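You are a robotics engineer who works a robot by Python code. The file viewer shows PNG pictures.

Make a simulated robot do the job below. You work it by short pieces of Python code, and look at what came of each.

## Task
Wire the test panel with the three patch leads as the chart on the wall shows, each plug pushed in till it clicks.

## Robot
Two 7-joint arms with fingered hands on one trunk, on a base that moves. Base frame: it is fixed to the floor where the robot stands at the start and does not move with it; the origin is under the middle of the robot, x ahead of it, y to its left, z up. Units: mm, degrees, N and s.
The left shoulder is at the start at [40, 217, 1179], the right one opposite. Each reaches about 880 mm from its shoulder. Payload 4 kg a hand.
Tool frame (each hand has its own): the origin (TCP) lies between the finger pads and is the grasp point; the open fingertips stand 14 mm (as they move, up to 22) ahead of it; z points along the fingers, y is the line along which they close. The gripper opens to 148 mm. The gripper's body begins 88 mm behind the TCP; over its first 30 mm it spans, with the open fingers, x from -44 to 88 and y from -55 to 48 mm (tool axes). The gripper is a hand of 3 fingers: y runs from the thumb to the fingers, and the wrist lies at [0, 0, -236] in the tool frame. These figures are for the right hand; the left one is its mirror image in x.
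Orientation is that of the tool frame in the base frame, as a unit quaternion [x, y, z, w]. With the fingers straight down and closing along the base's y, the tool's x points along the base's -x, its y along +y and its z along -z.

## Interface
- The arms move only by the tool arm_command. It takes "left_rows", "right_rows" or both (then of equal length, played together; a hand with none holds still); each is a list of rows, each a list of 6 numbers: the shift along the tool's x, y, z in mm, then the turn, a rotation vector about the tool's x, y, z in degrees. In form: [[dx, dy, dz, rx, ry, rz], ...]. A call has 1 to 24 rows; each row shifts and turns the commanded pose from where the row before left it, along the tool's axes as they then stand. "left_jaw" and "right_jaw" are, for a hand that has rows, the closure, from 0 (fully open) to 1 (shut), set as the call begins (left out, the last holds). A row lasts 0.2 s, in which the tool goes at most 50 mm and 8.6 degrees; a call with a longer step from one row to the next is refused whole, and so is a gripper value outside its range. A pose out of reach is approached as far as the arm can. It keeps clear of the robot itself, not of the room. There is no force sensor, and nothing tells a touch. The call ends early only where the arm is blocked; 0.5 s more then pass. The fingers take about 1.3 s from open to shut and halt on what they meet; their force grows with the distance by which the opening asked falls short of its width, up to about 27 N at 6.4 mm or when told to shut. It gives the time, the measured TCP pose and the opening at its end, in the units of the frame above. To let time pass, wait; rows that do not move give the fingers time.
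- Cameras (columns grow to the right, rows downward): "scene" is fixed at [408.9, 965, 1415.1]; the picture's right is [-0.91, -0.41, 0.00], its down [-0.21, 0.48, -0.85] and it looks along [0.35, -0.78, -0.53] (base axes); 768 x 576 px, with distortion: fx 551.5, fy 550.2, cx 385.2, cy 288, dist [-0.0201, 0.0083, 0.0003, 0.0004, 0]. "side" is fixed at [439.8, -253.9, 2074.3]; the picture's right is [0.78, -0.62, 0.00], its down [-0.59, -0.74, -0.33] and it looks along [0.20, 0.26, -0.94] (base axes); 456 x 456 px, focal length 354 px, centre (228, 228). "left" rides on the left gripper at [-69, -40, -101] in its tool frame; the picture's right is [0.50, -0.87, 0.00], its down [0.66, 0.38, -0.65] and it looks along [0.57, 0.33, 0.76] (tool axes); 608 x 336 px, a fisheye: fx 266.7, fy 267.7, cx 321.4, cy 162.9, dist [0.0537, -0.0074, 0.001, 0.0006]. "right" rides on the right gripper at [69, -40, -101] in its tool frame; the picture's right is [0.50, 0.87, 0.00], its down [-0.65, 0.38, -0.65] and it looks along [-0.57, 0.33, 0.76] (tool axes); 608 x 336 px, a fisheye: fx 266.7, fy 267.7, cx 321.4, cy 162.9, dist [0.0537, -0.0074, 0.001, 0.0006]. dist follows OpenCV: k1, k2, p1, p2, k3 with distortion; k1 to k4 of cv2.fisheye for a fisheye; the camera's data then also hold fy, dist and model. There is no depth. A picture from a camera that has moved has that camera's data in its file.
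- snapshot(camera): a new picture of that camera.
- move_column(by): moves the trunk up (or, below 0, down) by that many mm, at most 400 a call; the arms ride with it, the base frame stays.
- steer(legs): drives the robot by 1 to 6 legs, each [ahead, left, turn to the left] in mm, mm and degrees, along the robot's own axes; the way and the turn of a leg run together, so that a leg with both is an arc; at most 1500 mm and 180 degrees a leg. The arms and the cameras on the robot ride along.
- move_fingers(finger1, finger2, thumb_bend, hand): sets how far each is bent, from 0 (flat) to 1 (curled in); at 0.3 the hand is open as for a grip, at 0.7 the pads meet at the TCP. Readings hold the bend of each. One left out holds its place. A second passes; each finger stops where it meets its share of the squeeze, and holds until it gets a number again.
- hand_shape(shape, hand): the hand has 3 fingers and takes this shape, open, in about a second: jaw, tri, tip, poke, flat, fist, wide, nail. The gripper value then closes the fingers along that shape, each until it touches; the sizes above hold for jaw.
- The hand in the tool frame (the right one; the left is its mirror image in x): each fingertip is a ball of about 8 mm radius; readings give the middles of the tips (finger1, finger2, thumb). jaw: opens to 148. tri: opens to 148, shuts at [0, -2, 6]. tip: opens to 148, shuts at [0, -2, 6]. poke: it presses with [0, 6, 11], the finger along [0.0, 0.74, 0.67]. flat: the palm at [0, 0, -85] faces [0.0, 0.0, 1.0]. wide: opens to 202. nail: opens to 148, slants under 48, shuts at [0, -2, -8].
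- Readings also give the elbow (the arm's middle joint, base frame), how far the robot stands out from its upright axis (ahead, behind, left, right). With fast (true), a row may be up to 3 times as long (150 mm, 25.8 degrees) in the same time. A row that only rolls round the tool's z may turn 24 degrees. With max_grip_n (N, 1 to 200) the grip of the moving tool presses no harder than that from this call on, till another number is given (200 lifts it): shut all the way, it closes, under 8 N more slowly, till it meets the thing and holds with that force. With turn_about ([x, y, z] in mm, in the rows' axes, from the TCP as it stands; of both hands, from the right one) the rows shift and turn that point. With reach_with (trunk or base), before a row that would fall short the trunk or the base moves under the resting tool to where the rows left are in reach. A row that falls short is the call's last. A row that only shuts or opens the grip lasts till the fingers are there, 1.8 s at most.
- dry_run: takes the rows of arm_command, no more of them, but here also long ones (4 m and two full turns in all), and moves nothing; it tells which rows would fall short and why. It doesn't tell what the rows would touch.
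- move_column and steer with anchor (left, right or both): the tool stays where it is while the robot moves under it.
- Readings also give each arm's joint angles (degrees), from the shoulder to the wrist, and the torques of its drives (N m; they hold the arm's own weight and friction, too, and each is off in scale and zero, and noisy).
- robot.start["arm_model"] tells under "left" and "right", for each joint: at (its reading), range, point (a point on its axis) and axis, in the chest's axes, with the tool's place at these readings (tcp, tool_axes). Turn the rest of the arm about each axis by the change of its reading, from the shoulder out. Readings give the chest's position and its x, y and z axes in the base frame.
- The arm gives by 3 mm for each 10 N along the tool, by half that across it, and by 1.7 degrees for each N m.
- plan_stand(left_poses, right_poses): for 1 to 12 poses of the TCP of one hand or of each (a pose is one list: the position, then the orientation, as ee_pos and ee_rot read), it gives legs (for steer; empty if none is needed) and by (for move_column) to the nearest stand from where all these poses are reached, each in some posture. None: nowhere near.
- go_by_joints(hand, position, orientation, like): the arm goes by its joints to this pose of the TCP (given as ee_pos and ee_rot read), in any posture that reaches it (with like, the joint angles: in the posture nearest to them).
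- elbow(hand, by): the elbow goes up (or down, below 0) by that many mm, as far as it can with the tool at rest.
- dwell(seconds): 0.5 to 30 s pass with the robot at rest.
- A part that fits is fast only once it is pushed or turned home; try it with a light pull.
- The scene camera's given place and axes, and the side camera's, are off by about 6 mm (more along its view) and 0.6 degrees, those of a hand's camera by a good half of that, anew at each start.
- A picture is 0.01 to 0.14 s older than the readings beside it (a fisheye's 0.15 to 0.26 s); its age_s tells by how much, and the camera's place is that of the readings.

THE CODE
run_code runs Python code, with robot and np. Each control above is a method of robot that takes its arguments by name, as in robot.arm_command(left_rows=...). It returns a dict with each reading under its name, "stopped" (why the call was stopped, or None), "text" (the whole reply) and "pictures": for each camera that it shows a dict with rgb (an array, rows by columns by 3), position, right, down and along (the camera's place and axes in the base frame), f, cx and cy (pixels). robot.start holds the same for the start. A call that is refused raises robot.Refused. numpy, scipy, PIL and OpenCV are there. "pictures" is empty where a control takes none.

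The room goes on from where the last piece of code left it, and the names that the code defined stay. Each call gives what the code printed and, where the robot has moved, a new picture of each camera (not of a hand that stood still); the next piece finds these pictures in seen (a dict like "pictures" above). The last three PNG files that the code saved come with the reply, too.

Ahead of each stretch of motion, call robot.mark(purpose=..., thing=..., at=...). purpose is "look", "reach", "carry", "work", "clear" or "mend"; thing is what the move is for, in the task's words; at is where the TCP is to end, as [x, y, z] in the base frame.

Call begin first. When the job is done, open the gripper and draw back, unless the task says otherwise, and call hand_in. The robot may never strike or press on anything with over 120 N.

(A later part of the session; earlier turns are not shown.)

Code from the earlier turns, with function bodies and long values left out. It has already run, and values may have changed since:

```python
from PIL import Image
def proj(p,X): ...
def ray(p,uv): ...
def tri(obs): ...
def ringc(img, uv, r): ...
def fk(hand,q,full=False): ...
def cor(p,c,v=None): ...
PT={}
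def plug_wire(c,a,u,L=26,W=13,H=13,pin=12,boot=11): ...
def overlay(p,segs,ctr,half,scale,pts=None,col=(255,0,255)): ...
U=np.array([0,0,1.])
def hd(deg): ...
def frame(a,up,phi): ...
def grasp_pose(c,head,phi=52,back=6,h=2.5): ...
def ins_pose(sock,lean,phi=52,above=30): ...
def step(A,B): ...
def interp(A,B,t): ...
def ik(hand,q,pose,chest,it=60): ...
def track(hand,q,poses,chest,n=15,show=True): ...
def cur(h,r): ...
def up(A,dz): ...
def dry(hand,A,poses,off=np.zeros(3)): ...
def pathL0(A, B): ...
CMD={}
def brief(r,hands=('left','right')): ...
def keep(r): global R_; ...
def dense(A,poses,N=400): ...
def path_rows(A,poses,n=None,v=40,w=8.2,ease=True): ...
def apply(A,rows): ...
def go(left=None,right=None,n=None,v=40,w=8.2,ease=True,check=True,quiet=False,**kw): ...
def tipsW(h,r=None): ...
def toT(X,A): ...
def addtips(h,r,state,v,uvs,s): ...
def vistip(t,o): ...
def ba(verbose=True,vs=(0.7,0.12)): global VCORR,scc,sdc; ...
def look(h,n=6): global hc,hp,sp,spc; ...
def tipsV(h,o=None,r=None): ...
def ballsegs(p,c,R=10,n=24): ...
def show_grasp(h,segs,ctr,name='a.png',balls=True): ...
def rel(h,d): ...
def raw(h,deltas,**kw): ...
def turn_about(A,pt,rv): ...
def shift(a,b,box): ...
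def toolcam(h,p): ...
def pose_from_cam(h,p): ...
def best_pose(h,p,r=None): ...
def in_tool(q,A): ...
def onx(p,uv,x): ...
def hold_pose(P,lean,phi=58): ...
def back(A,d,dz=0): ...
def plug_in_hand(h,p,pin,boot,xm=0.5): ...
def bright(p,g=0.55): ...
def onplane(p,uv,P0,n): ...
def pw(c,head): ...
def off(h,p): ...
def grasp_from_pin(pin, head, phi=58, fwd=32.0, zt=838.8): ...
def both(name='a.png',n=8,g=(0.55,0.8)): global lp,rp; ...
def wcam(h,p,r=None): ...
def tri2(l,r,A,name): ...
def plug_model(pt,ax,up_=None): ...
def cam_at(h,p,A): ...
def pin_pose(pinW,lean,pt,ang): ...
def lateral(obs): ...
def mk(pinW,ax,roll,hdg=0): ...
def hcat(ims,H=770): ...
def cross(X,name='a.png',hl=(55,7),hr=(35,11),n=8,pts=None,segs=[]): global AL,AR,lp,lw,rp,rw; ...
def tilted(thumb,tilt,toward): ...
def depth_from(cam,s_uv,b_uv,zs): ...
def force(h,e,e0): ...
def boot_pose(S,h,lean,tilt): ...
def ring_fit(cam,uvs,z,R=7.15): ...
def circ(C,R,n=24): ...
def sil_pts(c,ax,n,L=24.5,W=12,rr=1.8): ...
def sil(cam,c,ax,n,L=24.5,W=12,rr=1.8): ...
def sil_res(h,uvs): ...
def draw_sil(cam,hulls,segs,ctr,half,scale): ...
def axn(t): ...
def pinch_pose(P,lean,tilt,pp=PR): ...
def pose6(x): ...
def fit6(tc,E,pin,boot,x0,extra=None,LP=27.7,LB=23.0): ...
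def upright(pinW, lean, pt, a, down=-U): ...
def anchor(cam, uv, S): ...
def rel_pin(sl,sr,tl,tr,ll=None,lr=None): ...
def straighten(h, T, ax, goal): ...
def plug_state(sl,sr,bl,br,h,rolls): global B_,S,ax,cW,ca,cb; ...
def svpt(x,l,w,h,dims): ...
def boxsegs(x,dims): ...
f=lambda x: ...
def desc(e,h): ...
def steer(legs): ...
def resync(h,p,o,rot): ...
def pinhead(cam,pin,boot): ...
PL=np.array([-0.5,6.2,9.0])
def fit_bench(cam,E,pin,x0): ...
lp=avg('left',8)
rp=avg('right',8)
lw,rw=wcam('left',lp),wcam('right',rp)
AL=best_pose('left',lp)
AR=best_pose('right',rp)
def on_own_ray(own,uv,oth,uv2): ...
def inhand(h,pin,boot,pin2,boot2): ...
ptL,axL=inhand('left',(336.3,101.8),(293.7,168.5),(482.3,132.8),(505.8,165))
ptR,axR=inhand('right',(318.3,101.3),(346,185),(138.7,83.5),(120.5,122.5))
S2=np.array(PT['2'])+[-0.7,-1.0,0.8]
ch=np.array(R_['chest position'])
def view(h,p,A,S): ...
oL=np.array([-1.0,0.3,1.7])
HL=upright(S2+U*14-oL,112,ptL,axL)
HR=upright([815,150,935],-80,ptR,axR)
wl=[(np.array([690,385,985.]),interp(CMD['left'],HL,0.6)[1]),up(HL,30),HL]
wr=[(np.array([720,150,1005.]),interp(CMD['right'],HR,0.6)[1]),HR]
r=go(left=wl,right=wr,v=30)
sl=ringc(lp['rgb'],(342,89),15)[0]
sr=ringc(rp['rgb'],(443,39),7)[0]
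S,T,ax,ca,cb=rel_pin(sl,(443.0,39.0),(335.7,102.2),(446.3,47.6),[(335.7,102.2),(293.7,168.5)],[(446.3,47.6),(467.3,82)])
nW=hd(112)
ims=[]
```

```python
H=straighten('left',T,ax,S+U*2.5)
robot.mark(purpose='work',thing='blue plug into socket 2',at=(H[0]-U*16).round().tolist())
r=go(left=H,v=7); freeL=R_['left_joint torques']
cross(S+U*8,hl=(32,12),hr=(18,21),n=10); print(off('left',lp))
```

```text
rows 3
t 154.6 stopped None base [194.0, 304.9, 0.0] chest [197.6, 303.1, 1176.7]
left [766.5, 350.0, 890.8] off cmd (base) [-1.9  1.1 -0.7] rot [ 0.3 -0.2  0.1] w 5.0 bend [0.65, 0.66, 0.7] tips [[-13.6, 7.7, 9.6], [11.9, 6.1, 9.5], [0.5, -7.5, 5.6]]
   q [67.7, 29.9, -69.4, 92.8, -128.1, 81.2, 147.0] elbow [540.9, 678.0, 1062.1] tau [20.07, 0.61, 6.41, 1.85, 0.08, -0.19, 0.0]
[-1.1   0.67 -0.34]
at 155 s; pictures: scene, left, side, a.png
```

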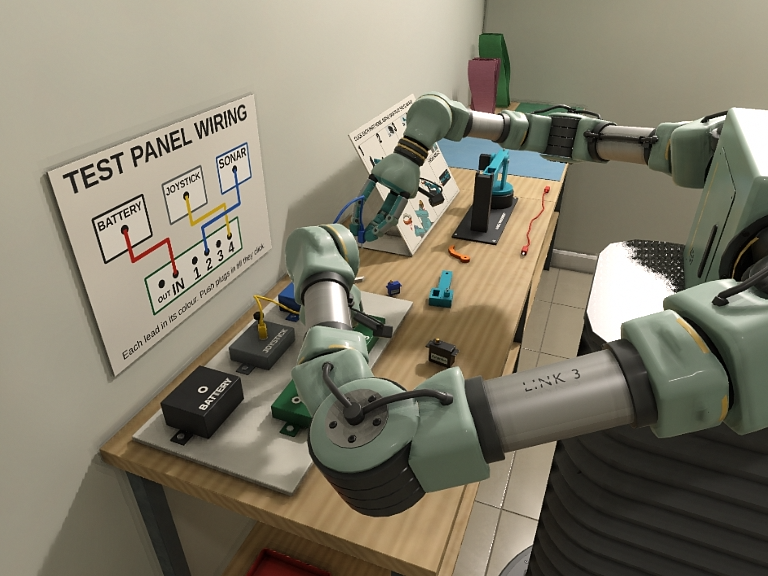

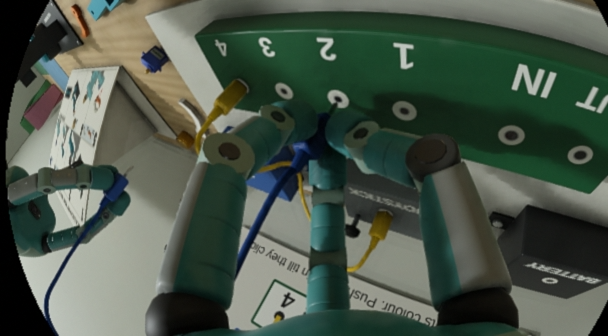

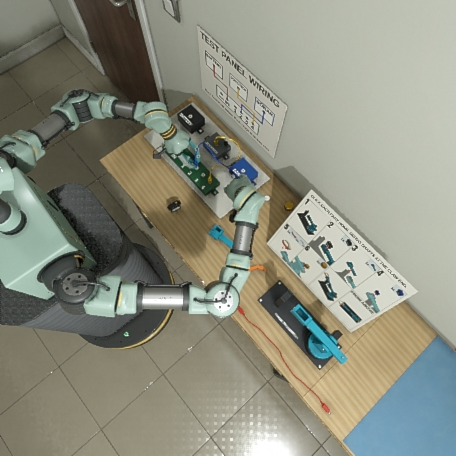

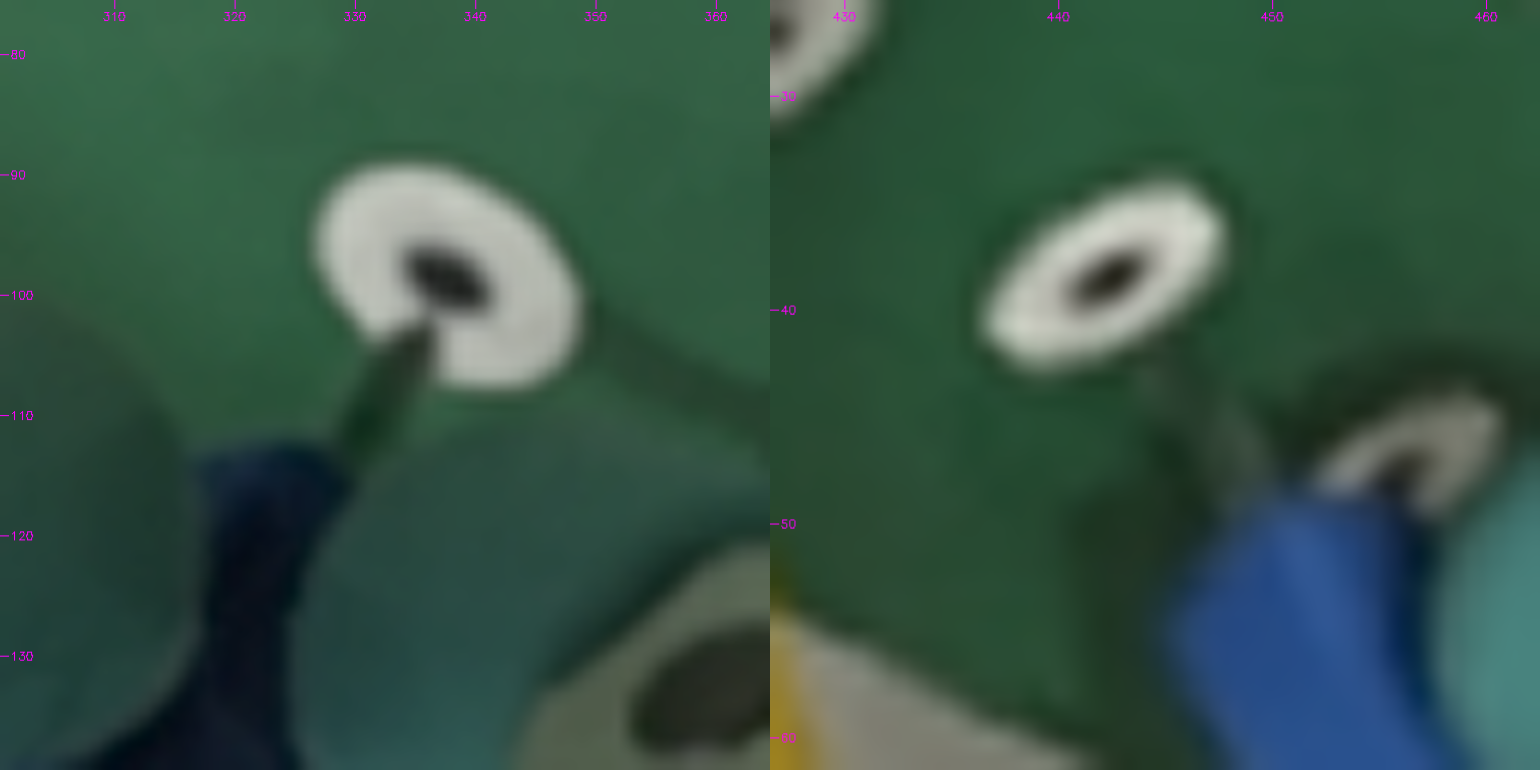

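```python
sl=(337.7,98.5); sr=(442.3,38.7)
S,T,ax,ca,cb=rel_pin(sl,sr,(335.6,102.0),(444.2,41.3))
d=S-T
r=raw('left',[(d[0],d[1],-1.5),(0,0,-4),(0,0,-4),(0,0,-3)]); print('F',force('left',r,freeL))
cross(S+U*18,hl=(50,8),hr=(26,15),n=8); print(off('left',lp),best_pose('left',lp)[0])
```

```text
socket [772.3 337.8 853. ] [[0.0, 0.4], [0.0, -0.2]] tip-socket [-0.37  0.4   3.79] [[0.01, 0.24], [0.03, -0.12]]
t 155.9 stopped None base [194.0, 304.9, 0.0] chest [197.3, 303.2, 1176.7]
left [768.2, 349.8, 880.6] off cmd (base) [-0.6  1.3  1.6] rot [ 0.2 -0.2 -0. ] w 5.2 bend [0.65, 0.66, 0.7] tips [[-13.0, 7.6, 9.3], [11.8, 6.3, 8.7], [0.5, -7.5, 5.6]]
   q [66.5, 29.6, -69.5, 91.9, -128.5, 80.1, 146.6] elbow [541.2, 678.6, 1057.3] tau [17.55, 0.96, 5.77, 2.03, -0.05, -0.05, 0.05]
F [-0.19  0.46  2.91]
[0.05 1.38 1.82] [768.84 349.89 880.8 ]
at 156 s; pictures: scene, left, side, a.png
```

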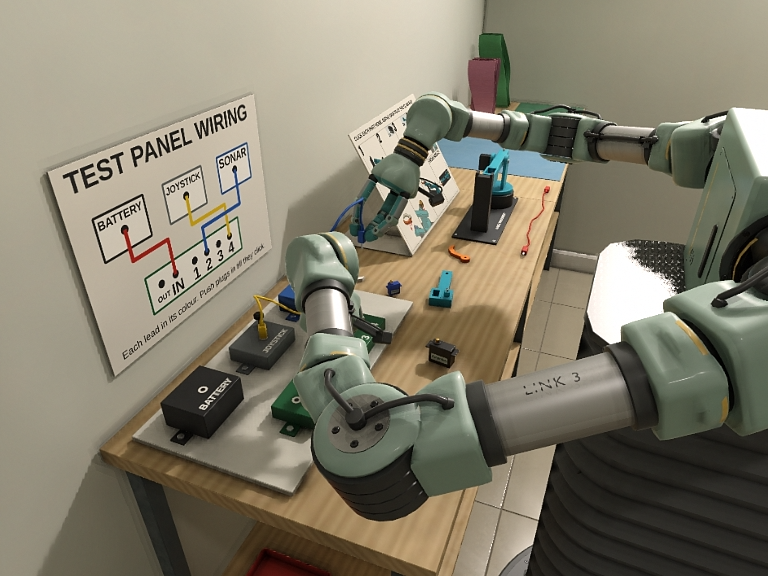

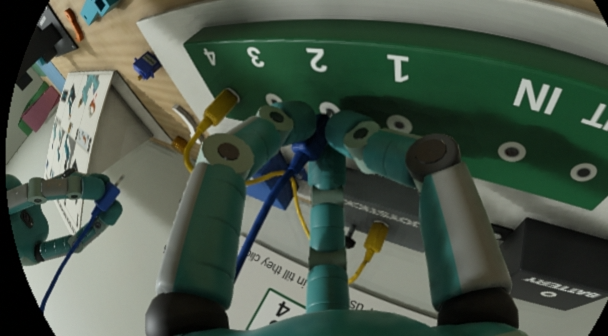

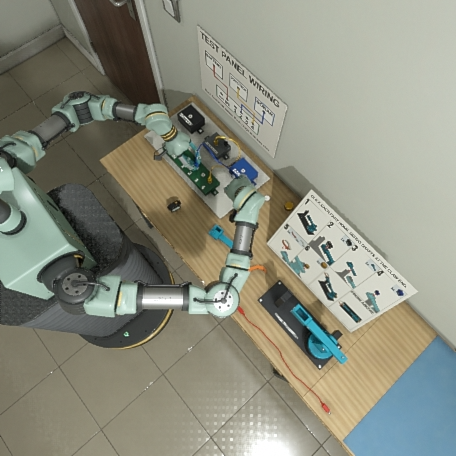

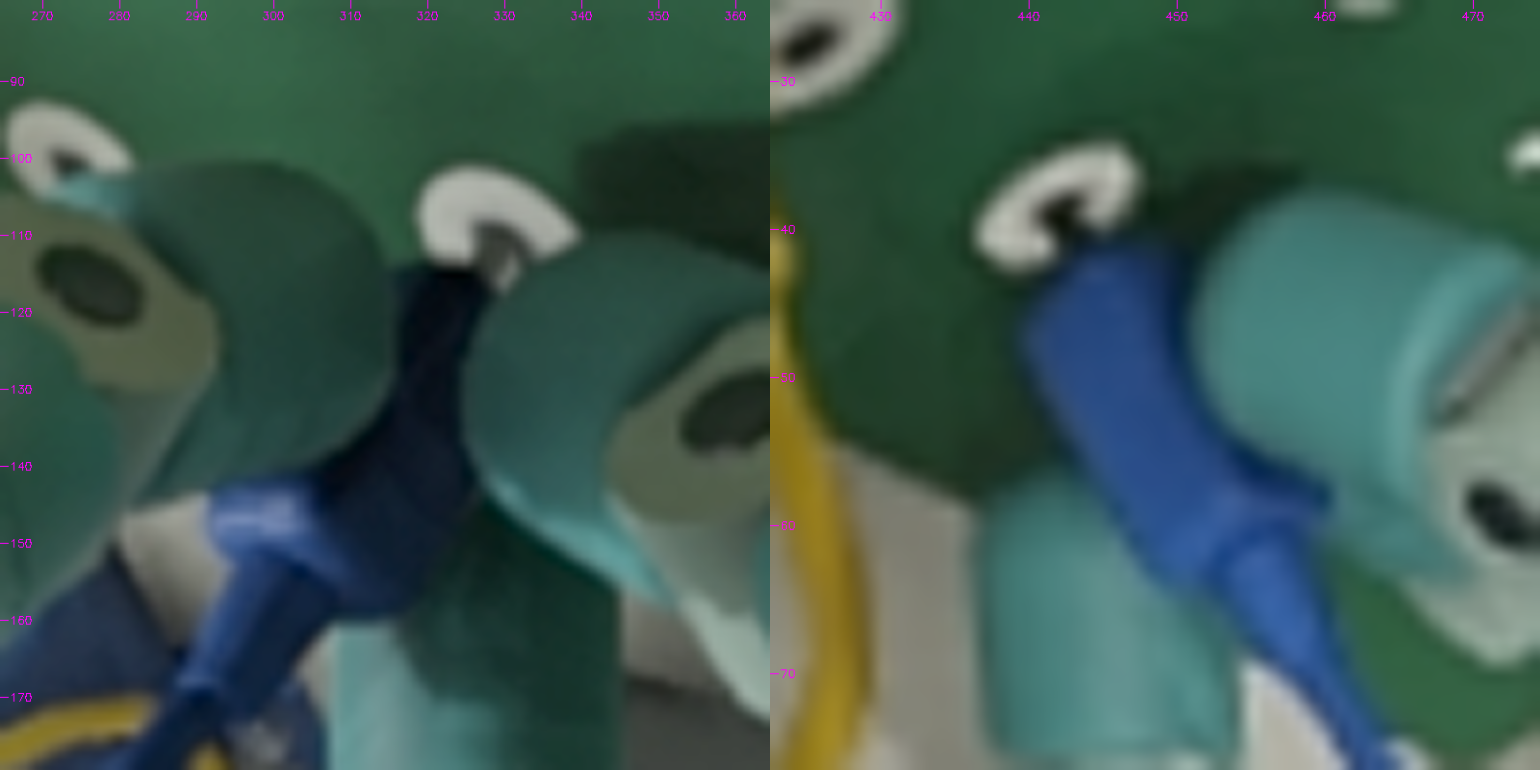

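```python
r=raw('left',[(0,0,-4),(0,0,-4)]); print('F',force('left',r,freeL))
cross(S+U*18,hl=(50,8),hr=(26,15),n=8); print(off('left',lp),best_pose('left',lp)[0])
```

```text
t 156.8 stopped None base [194.0, 304.9, 0.0] chest [197.2, 303.2, 1176.7]
left [767.6, 351.6, 871.5] off cmd (base) [-1.2  3.1  0.5] rot [ 0.2 -0.3 -0.1] w 5.2 bend [0.65, 0.66, 0.7] tips [[-12.2, 9.1, 9.0], [10.9, 6.4, 8.1], [0.5, -7.5, 5.6]]
   q [65.7, 29.6, -69.5, 91.6, -128.7, 79.4, 146.3] elbow [539.4, 678.9, 1050.2] tau [17.32, 1.72, 5.69, 2.43, -0.08, 0.0, 0.03]
F [ 0.39 -0.34  2.56]
[-1.2   2.73  1.23] [767.59 351.24 872.21]
at 157 s; pictures: scene, left, side, a.png
```

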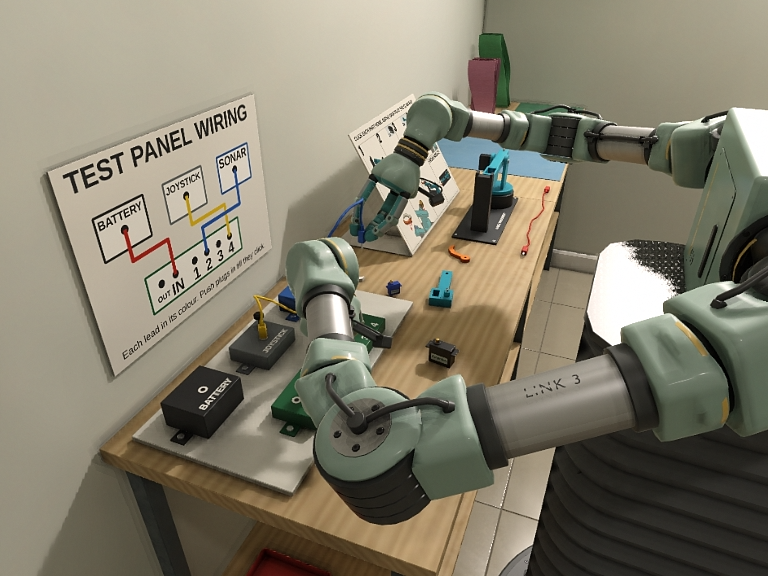

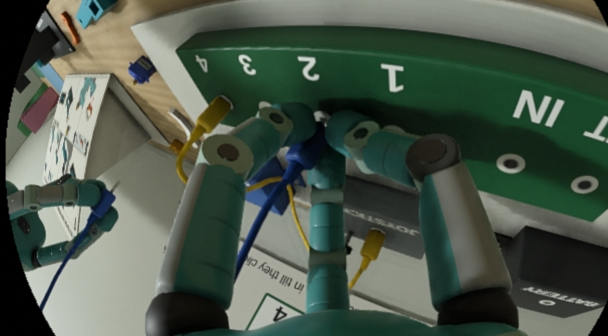

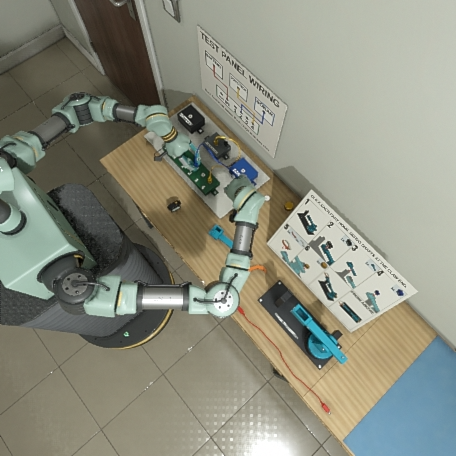

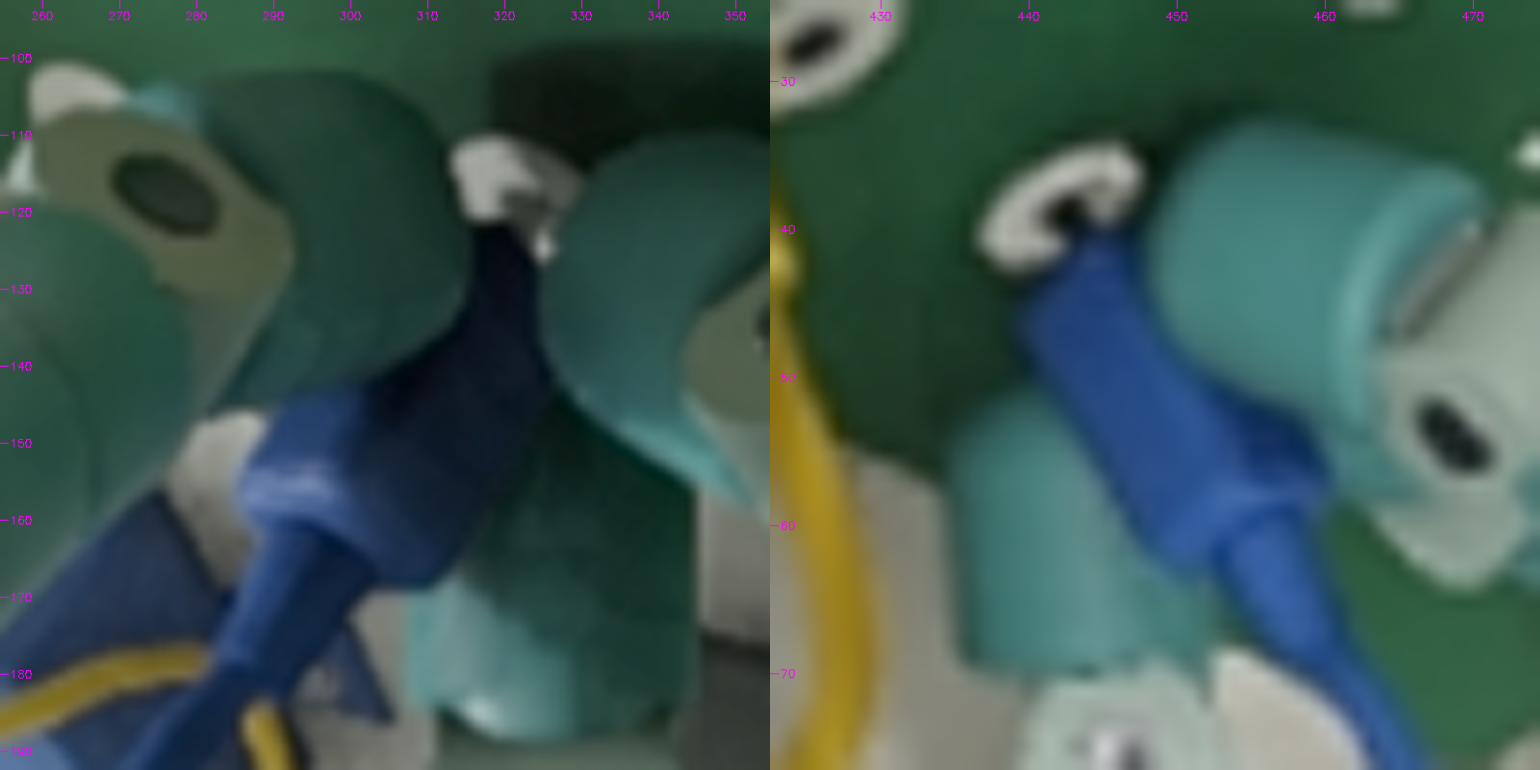

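```python
S,B_,ax,ca,cb=rel_pin((442.4,38.8) and (323.3,119.5),(442.4,38.8),(286,181),(459,69.5)); ax=(S-B_)/np.linalg.norm(S-B_); dep=50.7-np.linalg.norm(S-B_); print('depth',dep,ax)
PBc=np.array([0.0,4.3,6.8])
def boot_pose2(P,lean,tilt=20): 
    Q=frame(-U,hd(lean),90-tilt); return np.array(P,float)-Q@PBc,Q
A=best_pose('left',lp); sh=ca['position']-lw['position']; o=np.array([-0.9,1.8,-0.3])
Pb=S-sh+U*(50.7-dep-2.0); B=boot_pose2(Pb-o,114)
A0=CMD['left']; A1=turn_about(A0,A0[0]+A0[1]@PL,A0[1][:,0]*6); A1=up(A1,1.0); print(A0[1][:,2],A1[1][:,2])
rows=[step(A0,A1).round(3).tolist()]+[np.round(x,3).tolist() for x in path_rows(A1,[B],None,10,6)]
print(len(rows),robot.dry_run(left_rows=rows)['text'])
r=keep(robot.arm_command(left_rows=rows,left_jaw=0.83)); CMD['left']=apply(A0,rows); brief(r,['left'])
freeL=R_['left_joint torques']
cross(S+U*24,hl=(48,8),hr=(26,15),n=8); print(off('left',lp))
```

```text
socket [772.6 338.8 852.5] [[0.0, 0.2], [0.0, -0.1]] tip-socket [ 0.95  0.28 42.02] [[-0.03, 0.45], [-0.01, -0.2]]
depth 8.668802250746438 [-0.02 -0.01 -1.  ]
[ 0.21 -0.47 -0.86] [ 0.17 -0.39 -0.9 ]
5 every row is in reach
left fingertips at the last pose, as now bent (base frame): [[764.0, 329.0, 893.0], [784.0, 341.0, 893.0], [768.0, 350.0, 890.0]]
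t 158.4 stopped None base [194.0, 304.9, 0.0] chest [197.6, 303.0, 1176.7]
left [769.6, 345.7, 899.5] off cmd (base) [-1.2  2.9  1.8] rot [ 0.4 -0.3 -0. ] w 26.0 bend [0.63, 0.63, 0.63] tips [[-18.3, 10.6, 6.3], [18.7, 11.2, 6.0], [0.2, -19.7, 5.7]]
   q [75.5, 23.9, -76.1, 86.6, -129.8, 92.0, 146.6] elbow [569.3, 642.6, 1095.7] tau [20.92, 0.01, 6.75, 1.39, 0.01, -0.15, 0.0]
[-1.42  2.7   1.34]
at 158 s; pictures: scene, left, side, a.png
```

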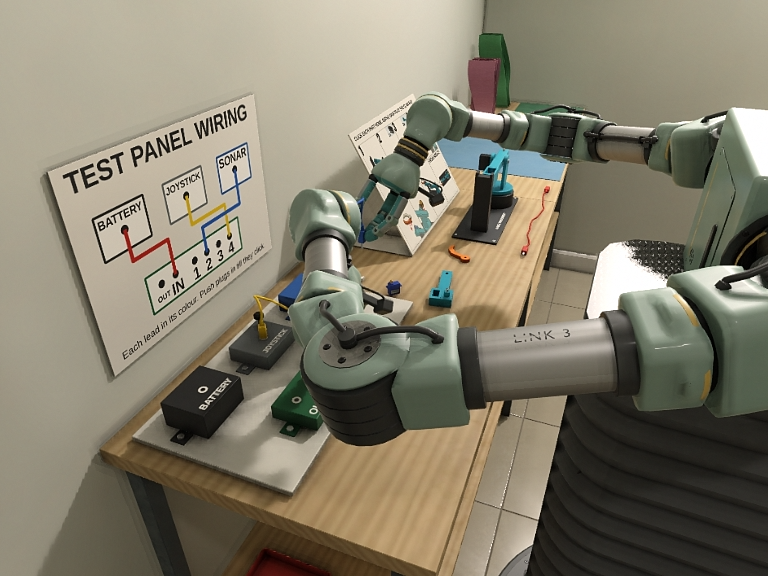

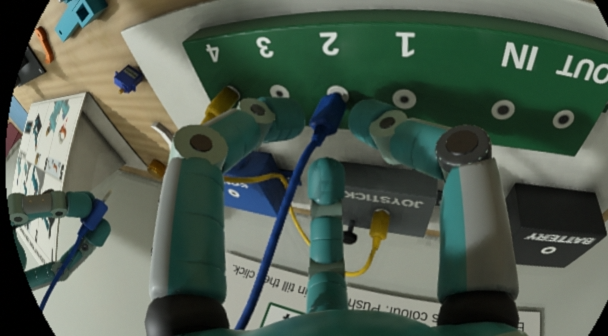

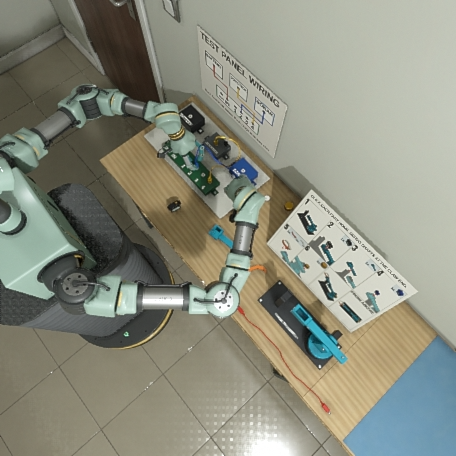

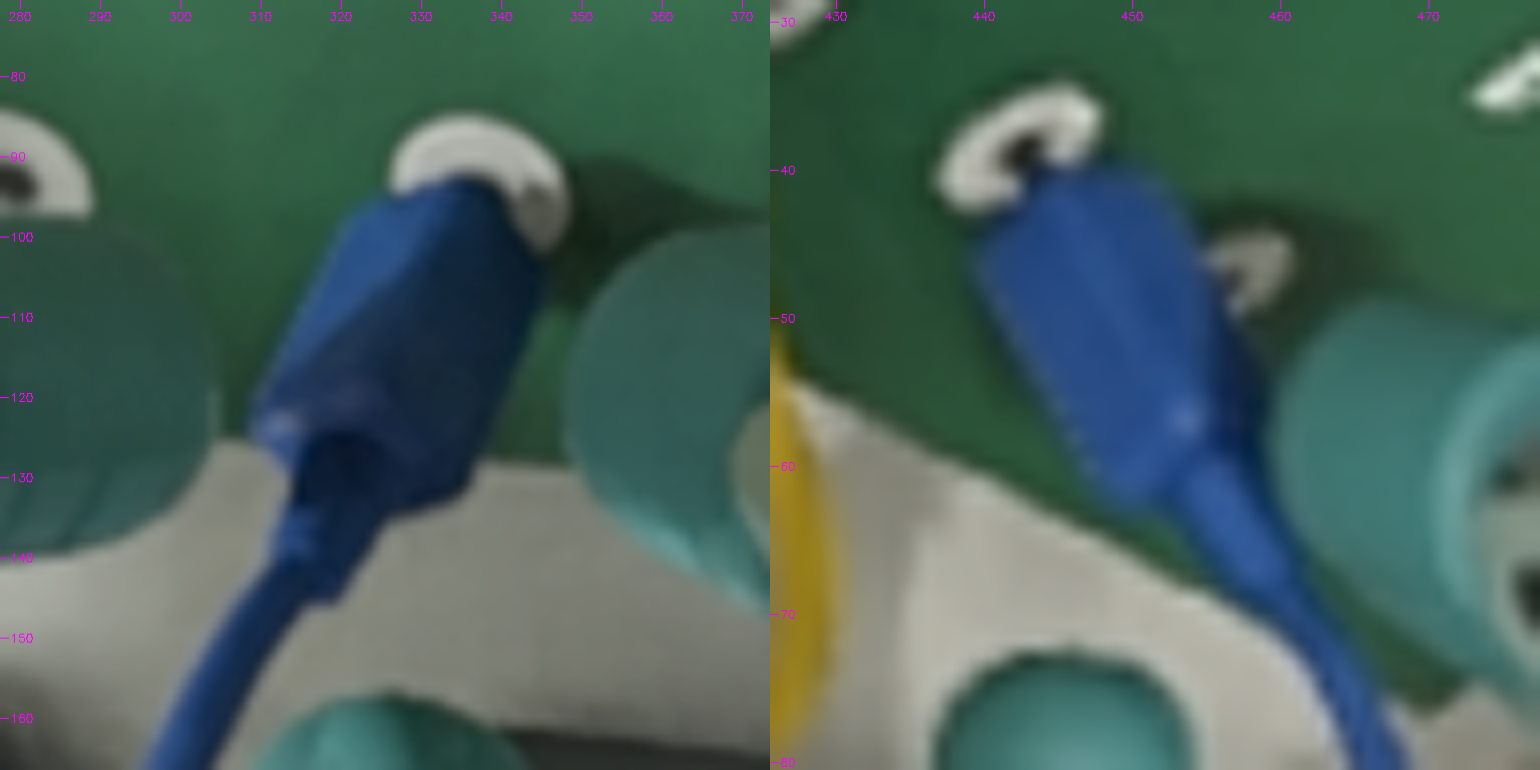

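```python
S,B_,ax,ca,cb=rel_pin((337,94),(442.4,38.8),(315.3,142),(459,68.6)); ax=(S-B_)/np.linalg.norm(S-B_); dep=50.7-np.linalg.norm(S-B_); print('depth',dep,ax)
A=best_pose('left',lp); sh=ca['position']-lw['position']; Pb=B_+ax*2.0-sh; print('boot in tool',toT(Pb,A)); d=Pb-(A[0]+A[1]@PBc); print('shift',d)
```

```text
socket [772.3 338.5 852.7] [[-0.0, -0.1], [-0.0, 0.1]] tip-socket [ 0.44 -0.74 41.71] [[0.0, 0.03], [0.0, -0.01]]
depth 8.985607695050192 [-0.01  0.02 -1.  ]
boot in tool [[-0.06  5.7   9.01]]
shift [ 0.8  -1.9  -1.61]
at 158 s; pictures: none, as the robot has not moved
```

```python
robot.mark(purpose='work',thing='blue plug into socket 2',at=(CMD['left'][0]-U*21).round().tolist())
r=keep(robot.move_fingers(finger1=0.70,finger2=0.70,hand='left')); brief(r,['left']); print('F',force('left',r,freeL))
z0=r['left_ee_pos'][2]; d=hd(114)*0.15
r=raw('left',[d+(0,0,-3),d+(0,0,-4.5),d+(0,0,-4.5),d+(0,0,-4.5),d+(0,0,-4)]); print('F',force('left',r,freeL),'travel',z0-r['left_ee_pos'][2])
cross(S+U*20,hl=(48,8),hr=(26,15),n=8); print(off('left',lp),best_pose('left',lp)[0])
```

```text
t 159.7 stopped None base [194.0, 304.9, 0.0] chest [197.5, 302.8, 1176.7]
left [769.6, 345.2, 900.0] off cmd (base) [-1.2  2.4  2.3] rot [ 0.4 -0.3 -0.1] w 10.6 bend [0.69, 0.69, 0.63] tips [[-8.0, 3.0, 7.1], [9.0, 4.4, 7.5], [0.2, -19.7, 5.7]]
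   q [75.5, 23.9, -76.1, 86.6, -129.7, 92.0, 146.6] elbow [569.3, 642.6, 1095.7] tau [19.65, 0.89, 6.09, 1.3, -0.08, 0.05, 0.0]
F [ 0.2  -0.95  1.72]
t 161.3 stopped None base [194.0, 304.9, 0.0] chest [194.6, 303.6, 1176.3]
left [769.7, 343.2, 891.2] off cmd (base) [-0.8 -0.3 14. ] rot [-0.6 -1.1 -0.3] w 11.8 bend [0.68, 0.68, 0.63] tips [[-9.3, 5.1, 6.7], [10.3, 5.0, 7.0], [0.2, -19.7, 5.7]]
   q [74.0, 24.0, -75.6, 86.3, -130.2, 90.0, 146.4] elbow [566.2, 642.0, 1089.0] tau [7.64, 3.09, -1.55, -1.02, -0.68, 1.34, 0.0]
F [-1.16 -1.95 23.36] travel 8.799999999999955
[-0.79 -0.14 13.55] [769.71 343.36 890.7 ]
at 161 s; pictures: scene, left, side, a.png
```

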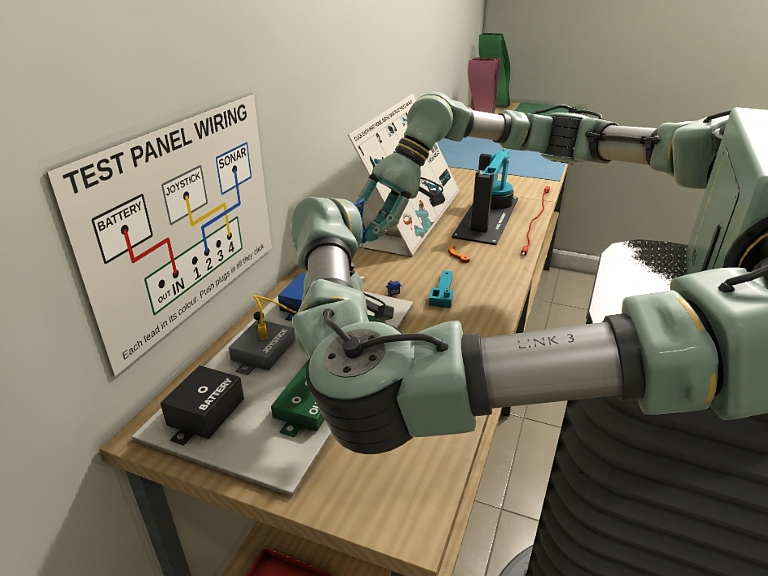

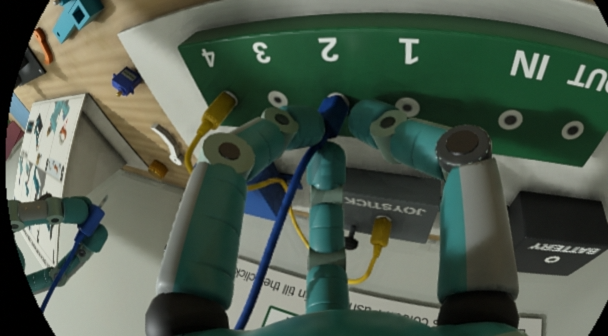

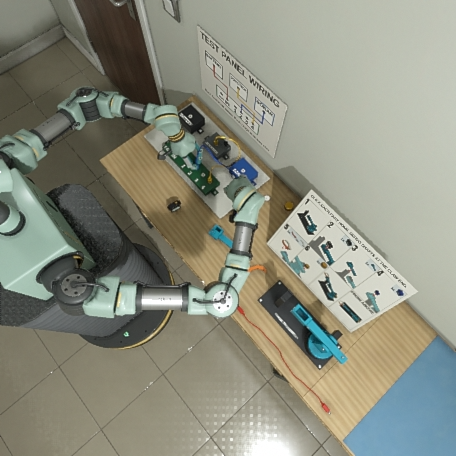

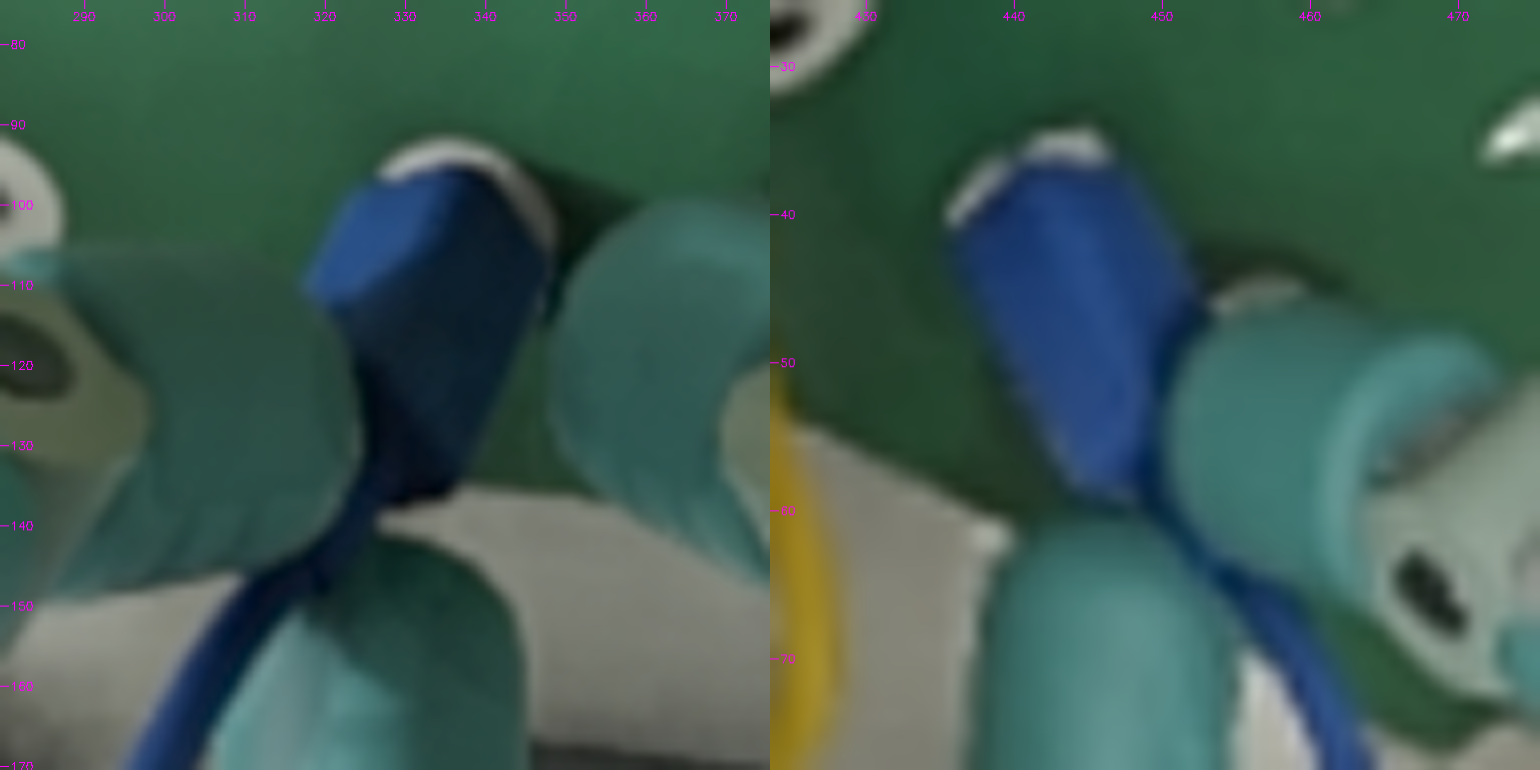

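```python
l0,r0=lp,rp
r=raw('left',[d+(0,0,-3.5),d+(0,0,-3)]); print('F',force('left',r,freeL),'travel',z0-r['left_ee_pos'][2])
cross(S+U*20,hl=(48,8),hr=(26,15),n=8); print(off('left',lp),best_pose('left',lp)[0])
```

```text
t 162.3 stopped None base [194.0, 305.0, 0.0] chest [193.2, 304.5, 1177.0]
left [770.5, 344.4, 889.2] off cmd (base) [ 0.1  0.6 18.5] rot [-0.9 -1.6  0. ] w 14.3 bend [0.67, 0.68, 0.63] tips [[-10.2, 6.9, 5.9], [9.1, 7.3, 6.4], [0.2, -19.7, 5.7]]
   q [73.5, 24.3, -75.4, 86.5, -130.4, 89.4, 146.4] elbow [564.6, 646.5, 1087.4] tau [2.7, 1.3, -4.9, -1.51, -0.17, 1.85, 0.03]
F [-0.43  1.11 32.6 ] travel 10.799999999999955
[-0.17  1.31 18.61] [770.21 345.08 889.27]
at 162 s; pictures: scene, side, a.png
```

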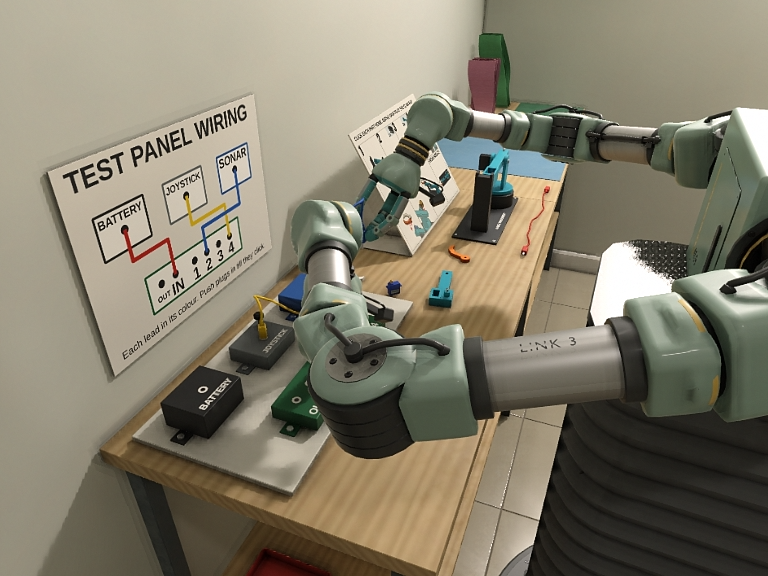

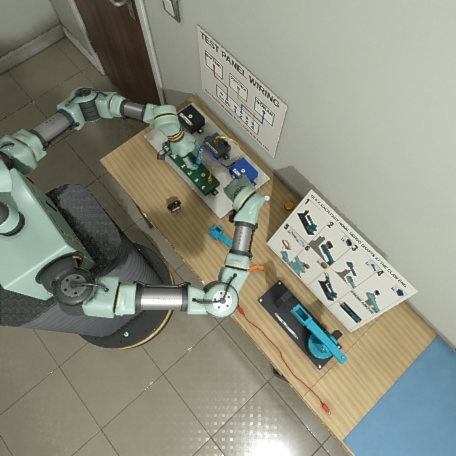

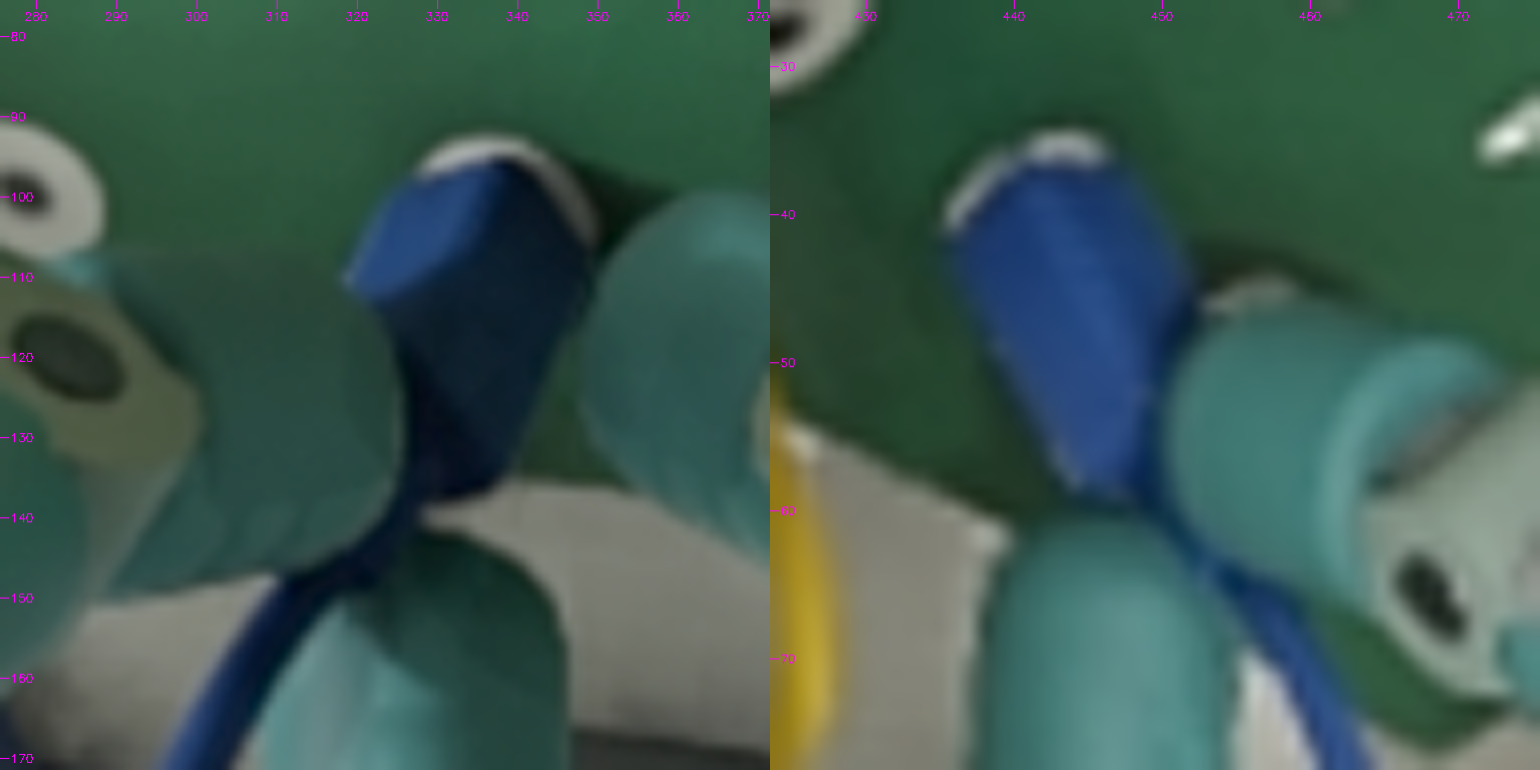

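```python
def pull_test(h,unload,dy=0.0,lean=0,hl=(48,8),hr=(26,15),Sc=None):
    raw(h,[(0,0,unload/2),(0,0,unload/2)])
    d=hd(lean)*dy/2
    r=raw(h,[(0,0,0),d+(0,0,-6),d+(0,0,-7)],**{h+'_jaw':0.83}); fr=r[h+'_joint torques']
    r=keep(robot.move_fingers(finger1=0.70,finger2=0.70,hand=h)); brief(r,[h]); print('F',force(h,r,fr))
    cross(Sc,hl=hl,hr=hr,n=6,name='b.png'); print(best_pose(h,lp if h=='left' else rp)[0])
    r=raw(h,[(0,0,3.5),(0,0,3.5)]); print('F',force(h,r,fr))
    cross(Sc,hl=hl,hr=hr,n=6); print(best_pose(h,lp if h=='left' else rp)[0])
robot.mark(purpose='work',thing='blue plug in socket 2 (light pull)',at=(CMD['left'][0]+U*12).round().tolist())
pull_test('left',18.0,-0.5,114,Sc=S+U*20)
```

```text
t 163.3 stopped None base [194.0, 304.9, 0.0] chest [196.9, 304.0, 1176.4]
left [770.6, 344.4, 891.9] off cmd (base) [0.2 0.6 3.2] rot [ 0.1 -0.6 -0.1] w 11.9 bend [0.68, 0.68, 0.63] tips [[-8.8, 5.1, 7.5], [11.0, 6.2, 6.7], [0.2, -19.7, 5.7]]
   q [75.4, 24.2, -77.3, 86.8, -128.9, 89.9, 147.4] elbow [568.8, 645.3, 1097.3] tau [18.41, 0.31, 4.89, 1.0, -0.01, 0.58, 0.04]
t 164.4 stopped None base [194.0, 305.0, 0.0] chest [197.4, 304.1, 1176.5]
left [771.2, 345.0, 877.2] off cmd (base) [0.6 1.7 1.5] rot [ 0.4 -0.3 -0. ] w 24.8 bend [0.63, 0.63, 0.63] tips [[-18.2, 10.2, 5.6], [18.7, 10.0, 6.3], [0.5, -21.6, 5.6]]
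   q [74.1, 24.0, -77.7, 85.9, -129.5, 88.9, 147.2] elbow [564.0, 643.1, 1086.9] tau [19.99, 0.13, 6.7, 1.74, -0.06, -0.2, 0.04]
t 165.4 stopped None base [194.0, 304.9, 0.0] chest [197.0, 303.7, 1176.5]
left [770.2, 345.0, 878.8] off cmd (base) [-0.4  1.7  3.1] rot [ 0.2 -0.4 -0.1] w 14.0 bend [0.66, 0.66, 0.63] tips [[-11.7, 5.3, 9.4], [11.9, 4.4, 8.3], [0.5, -21.6, 5.6]]
   q [74.2, 24.0, -77.5, 85.9, -129.4, 88.8, 147.2] elbow [564.0, 643.1, 1086.9] tau [18.16, 1.34, 4.86, 1.27, -0.12, 0.42, 0.0]
F [ 1.12 -2.18  3.2 ]
[770.68 344.93 878.39]
t 166.1 stopped None base [194.0, 304.9, 0.0] chest [198.1, 303.3, 1175.2]
left [770.0, 345.2, 881.4] off cmd (base) [-0.6  1.9 -1.3] rot [ 0.5 -0.2  0.1] w 13.6 bend [0.66, 0.66, 0.63] tips [[-11.7, 5.3, 9.4], [11.6, 3.8, 9.0], [0.5, -21.6, 5.6]]
   q [74.5, 24.0, -77.6, 86.1, -129.3, 89.3, 147.3] elbow [568.3, 638.2, 1089.0] tau [22.87, 1.31, 7.62, 2.13, 0.0, 0.07, 0.04]
F [ 1.88 -3.02 -5.44]
[769.99 345.39 881.1 ]
at 166 s; pictures: scene, left, side, b.png, a.png
```

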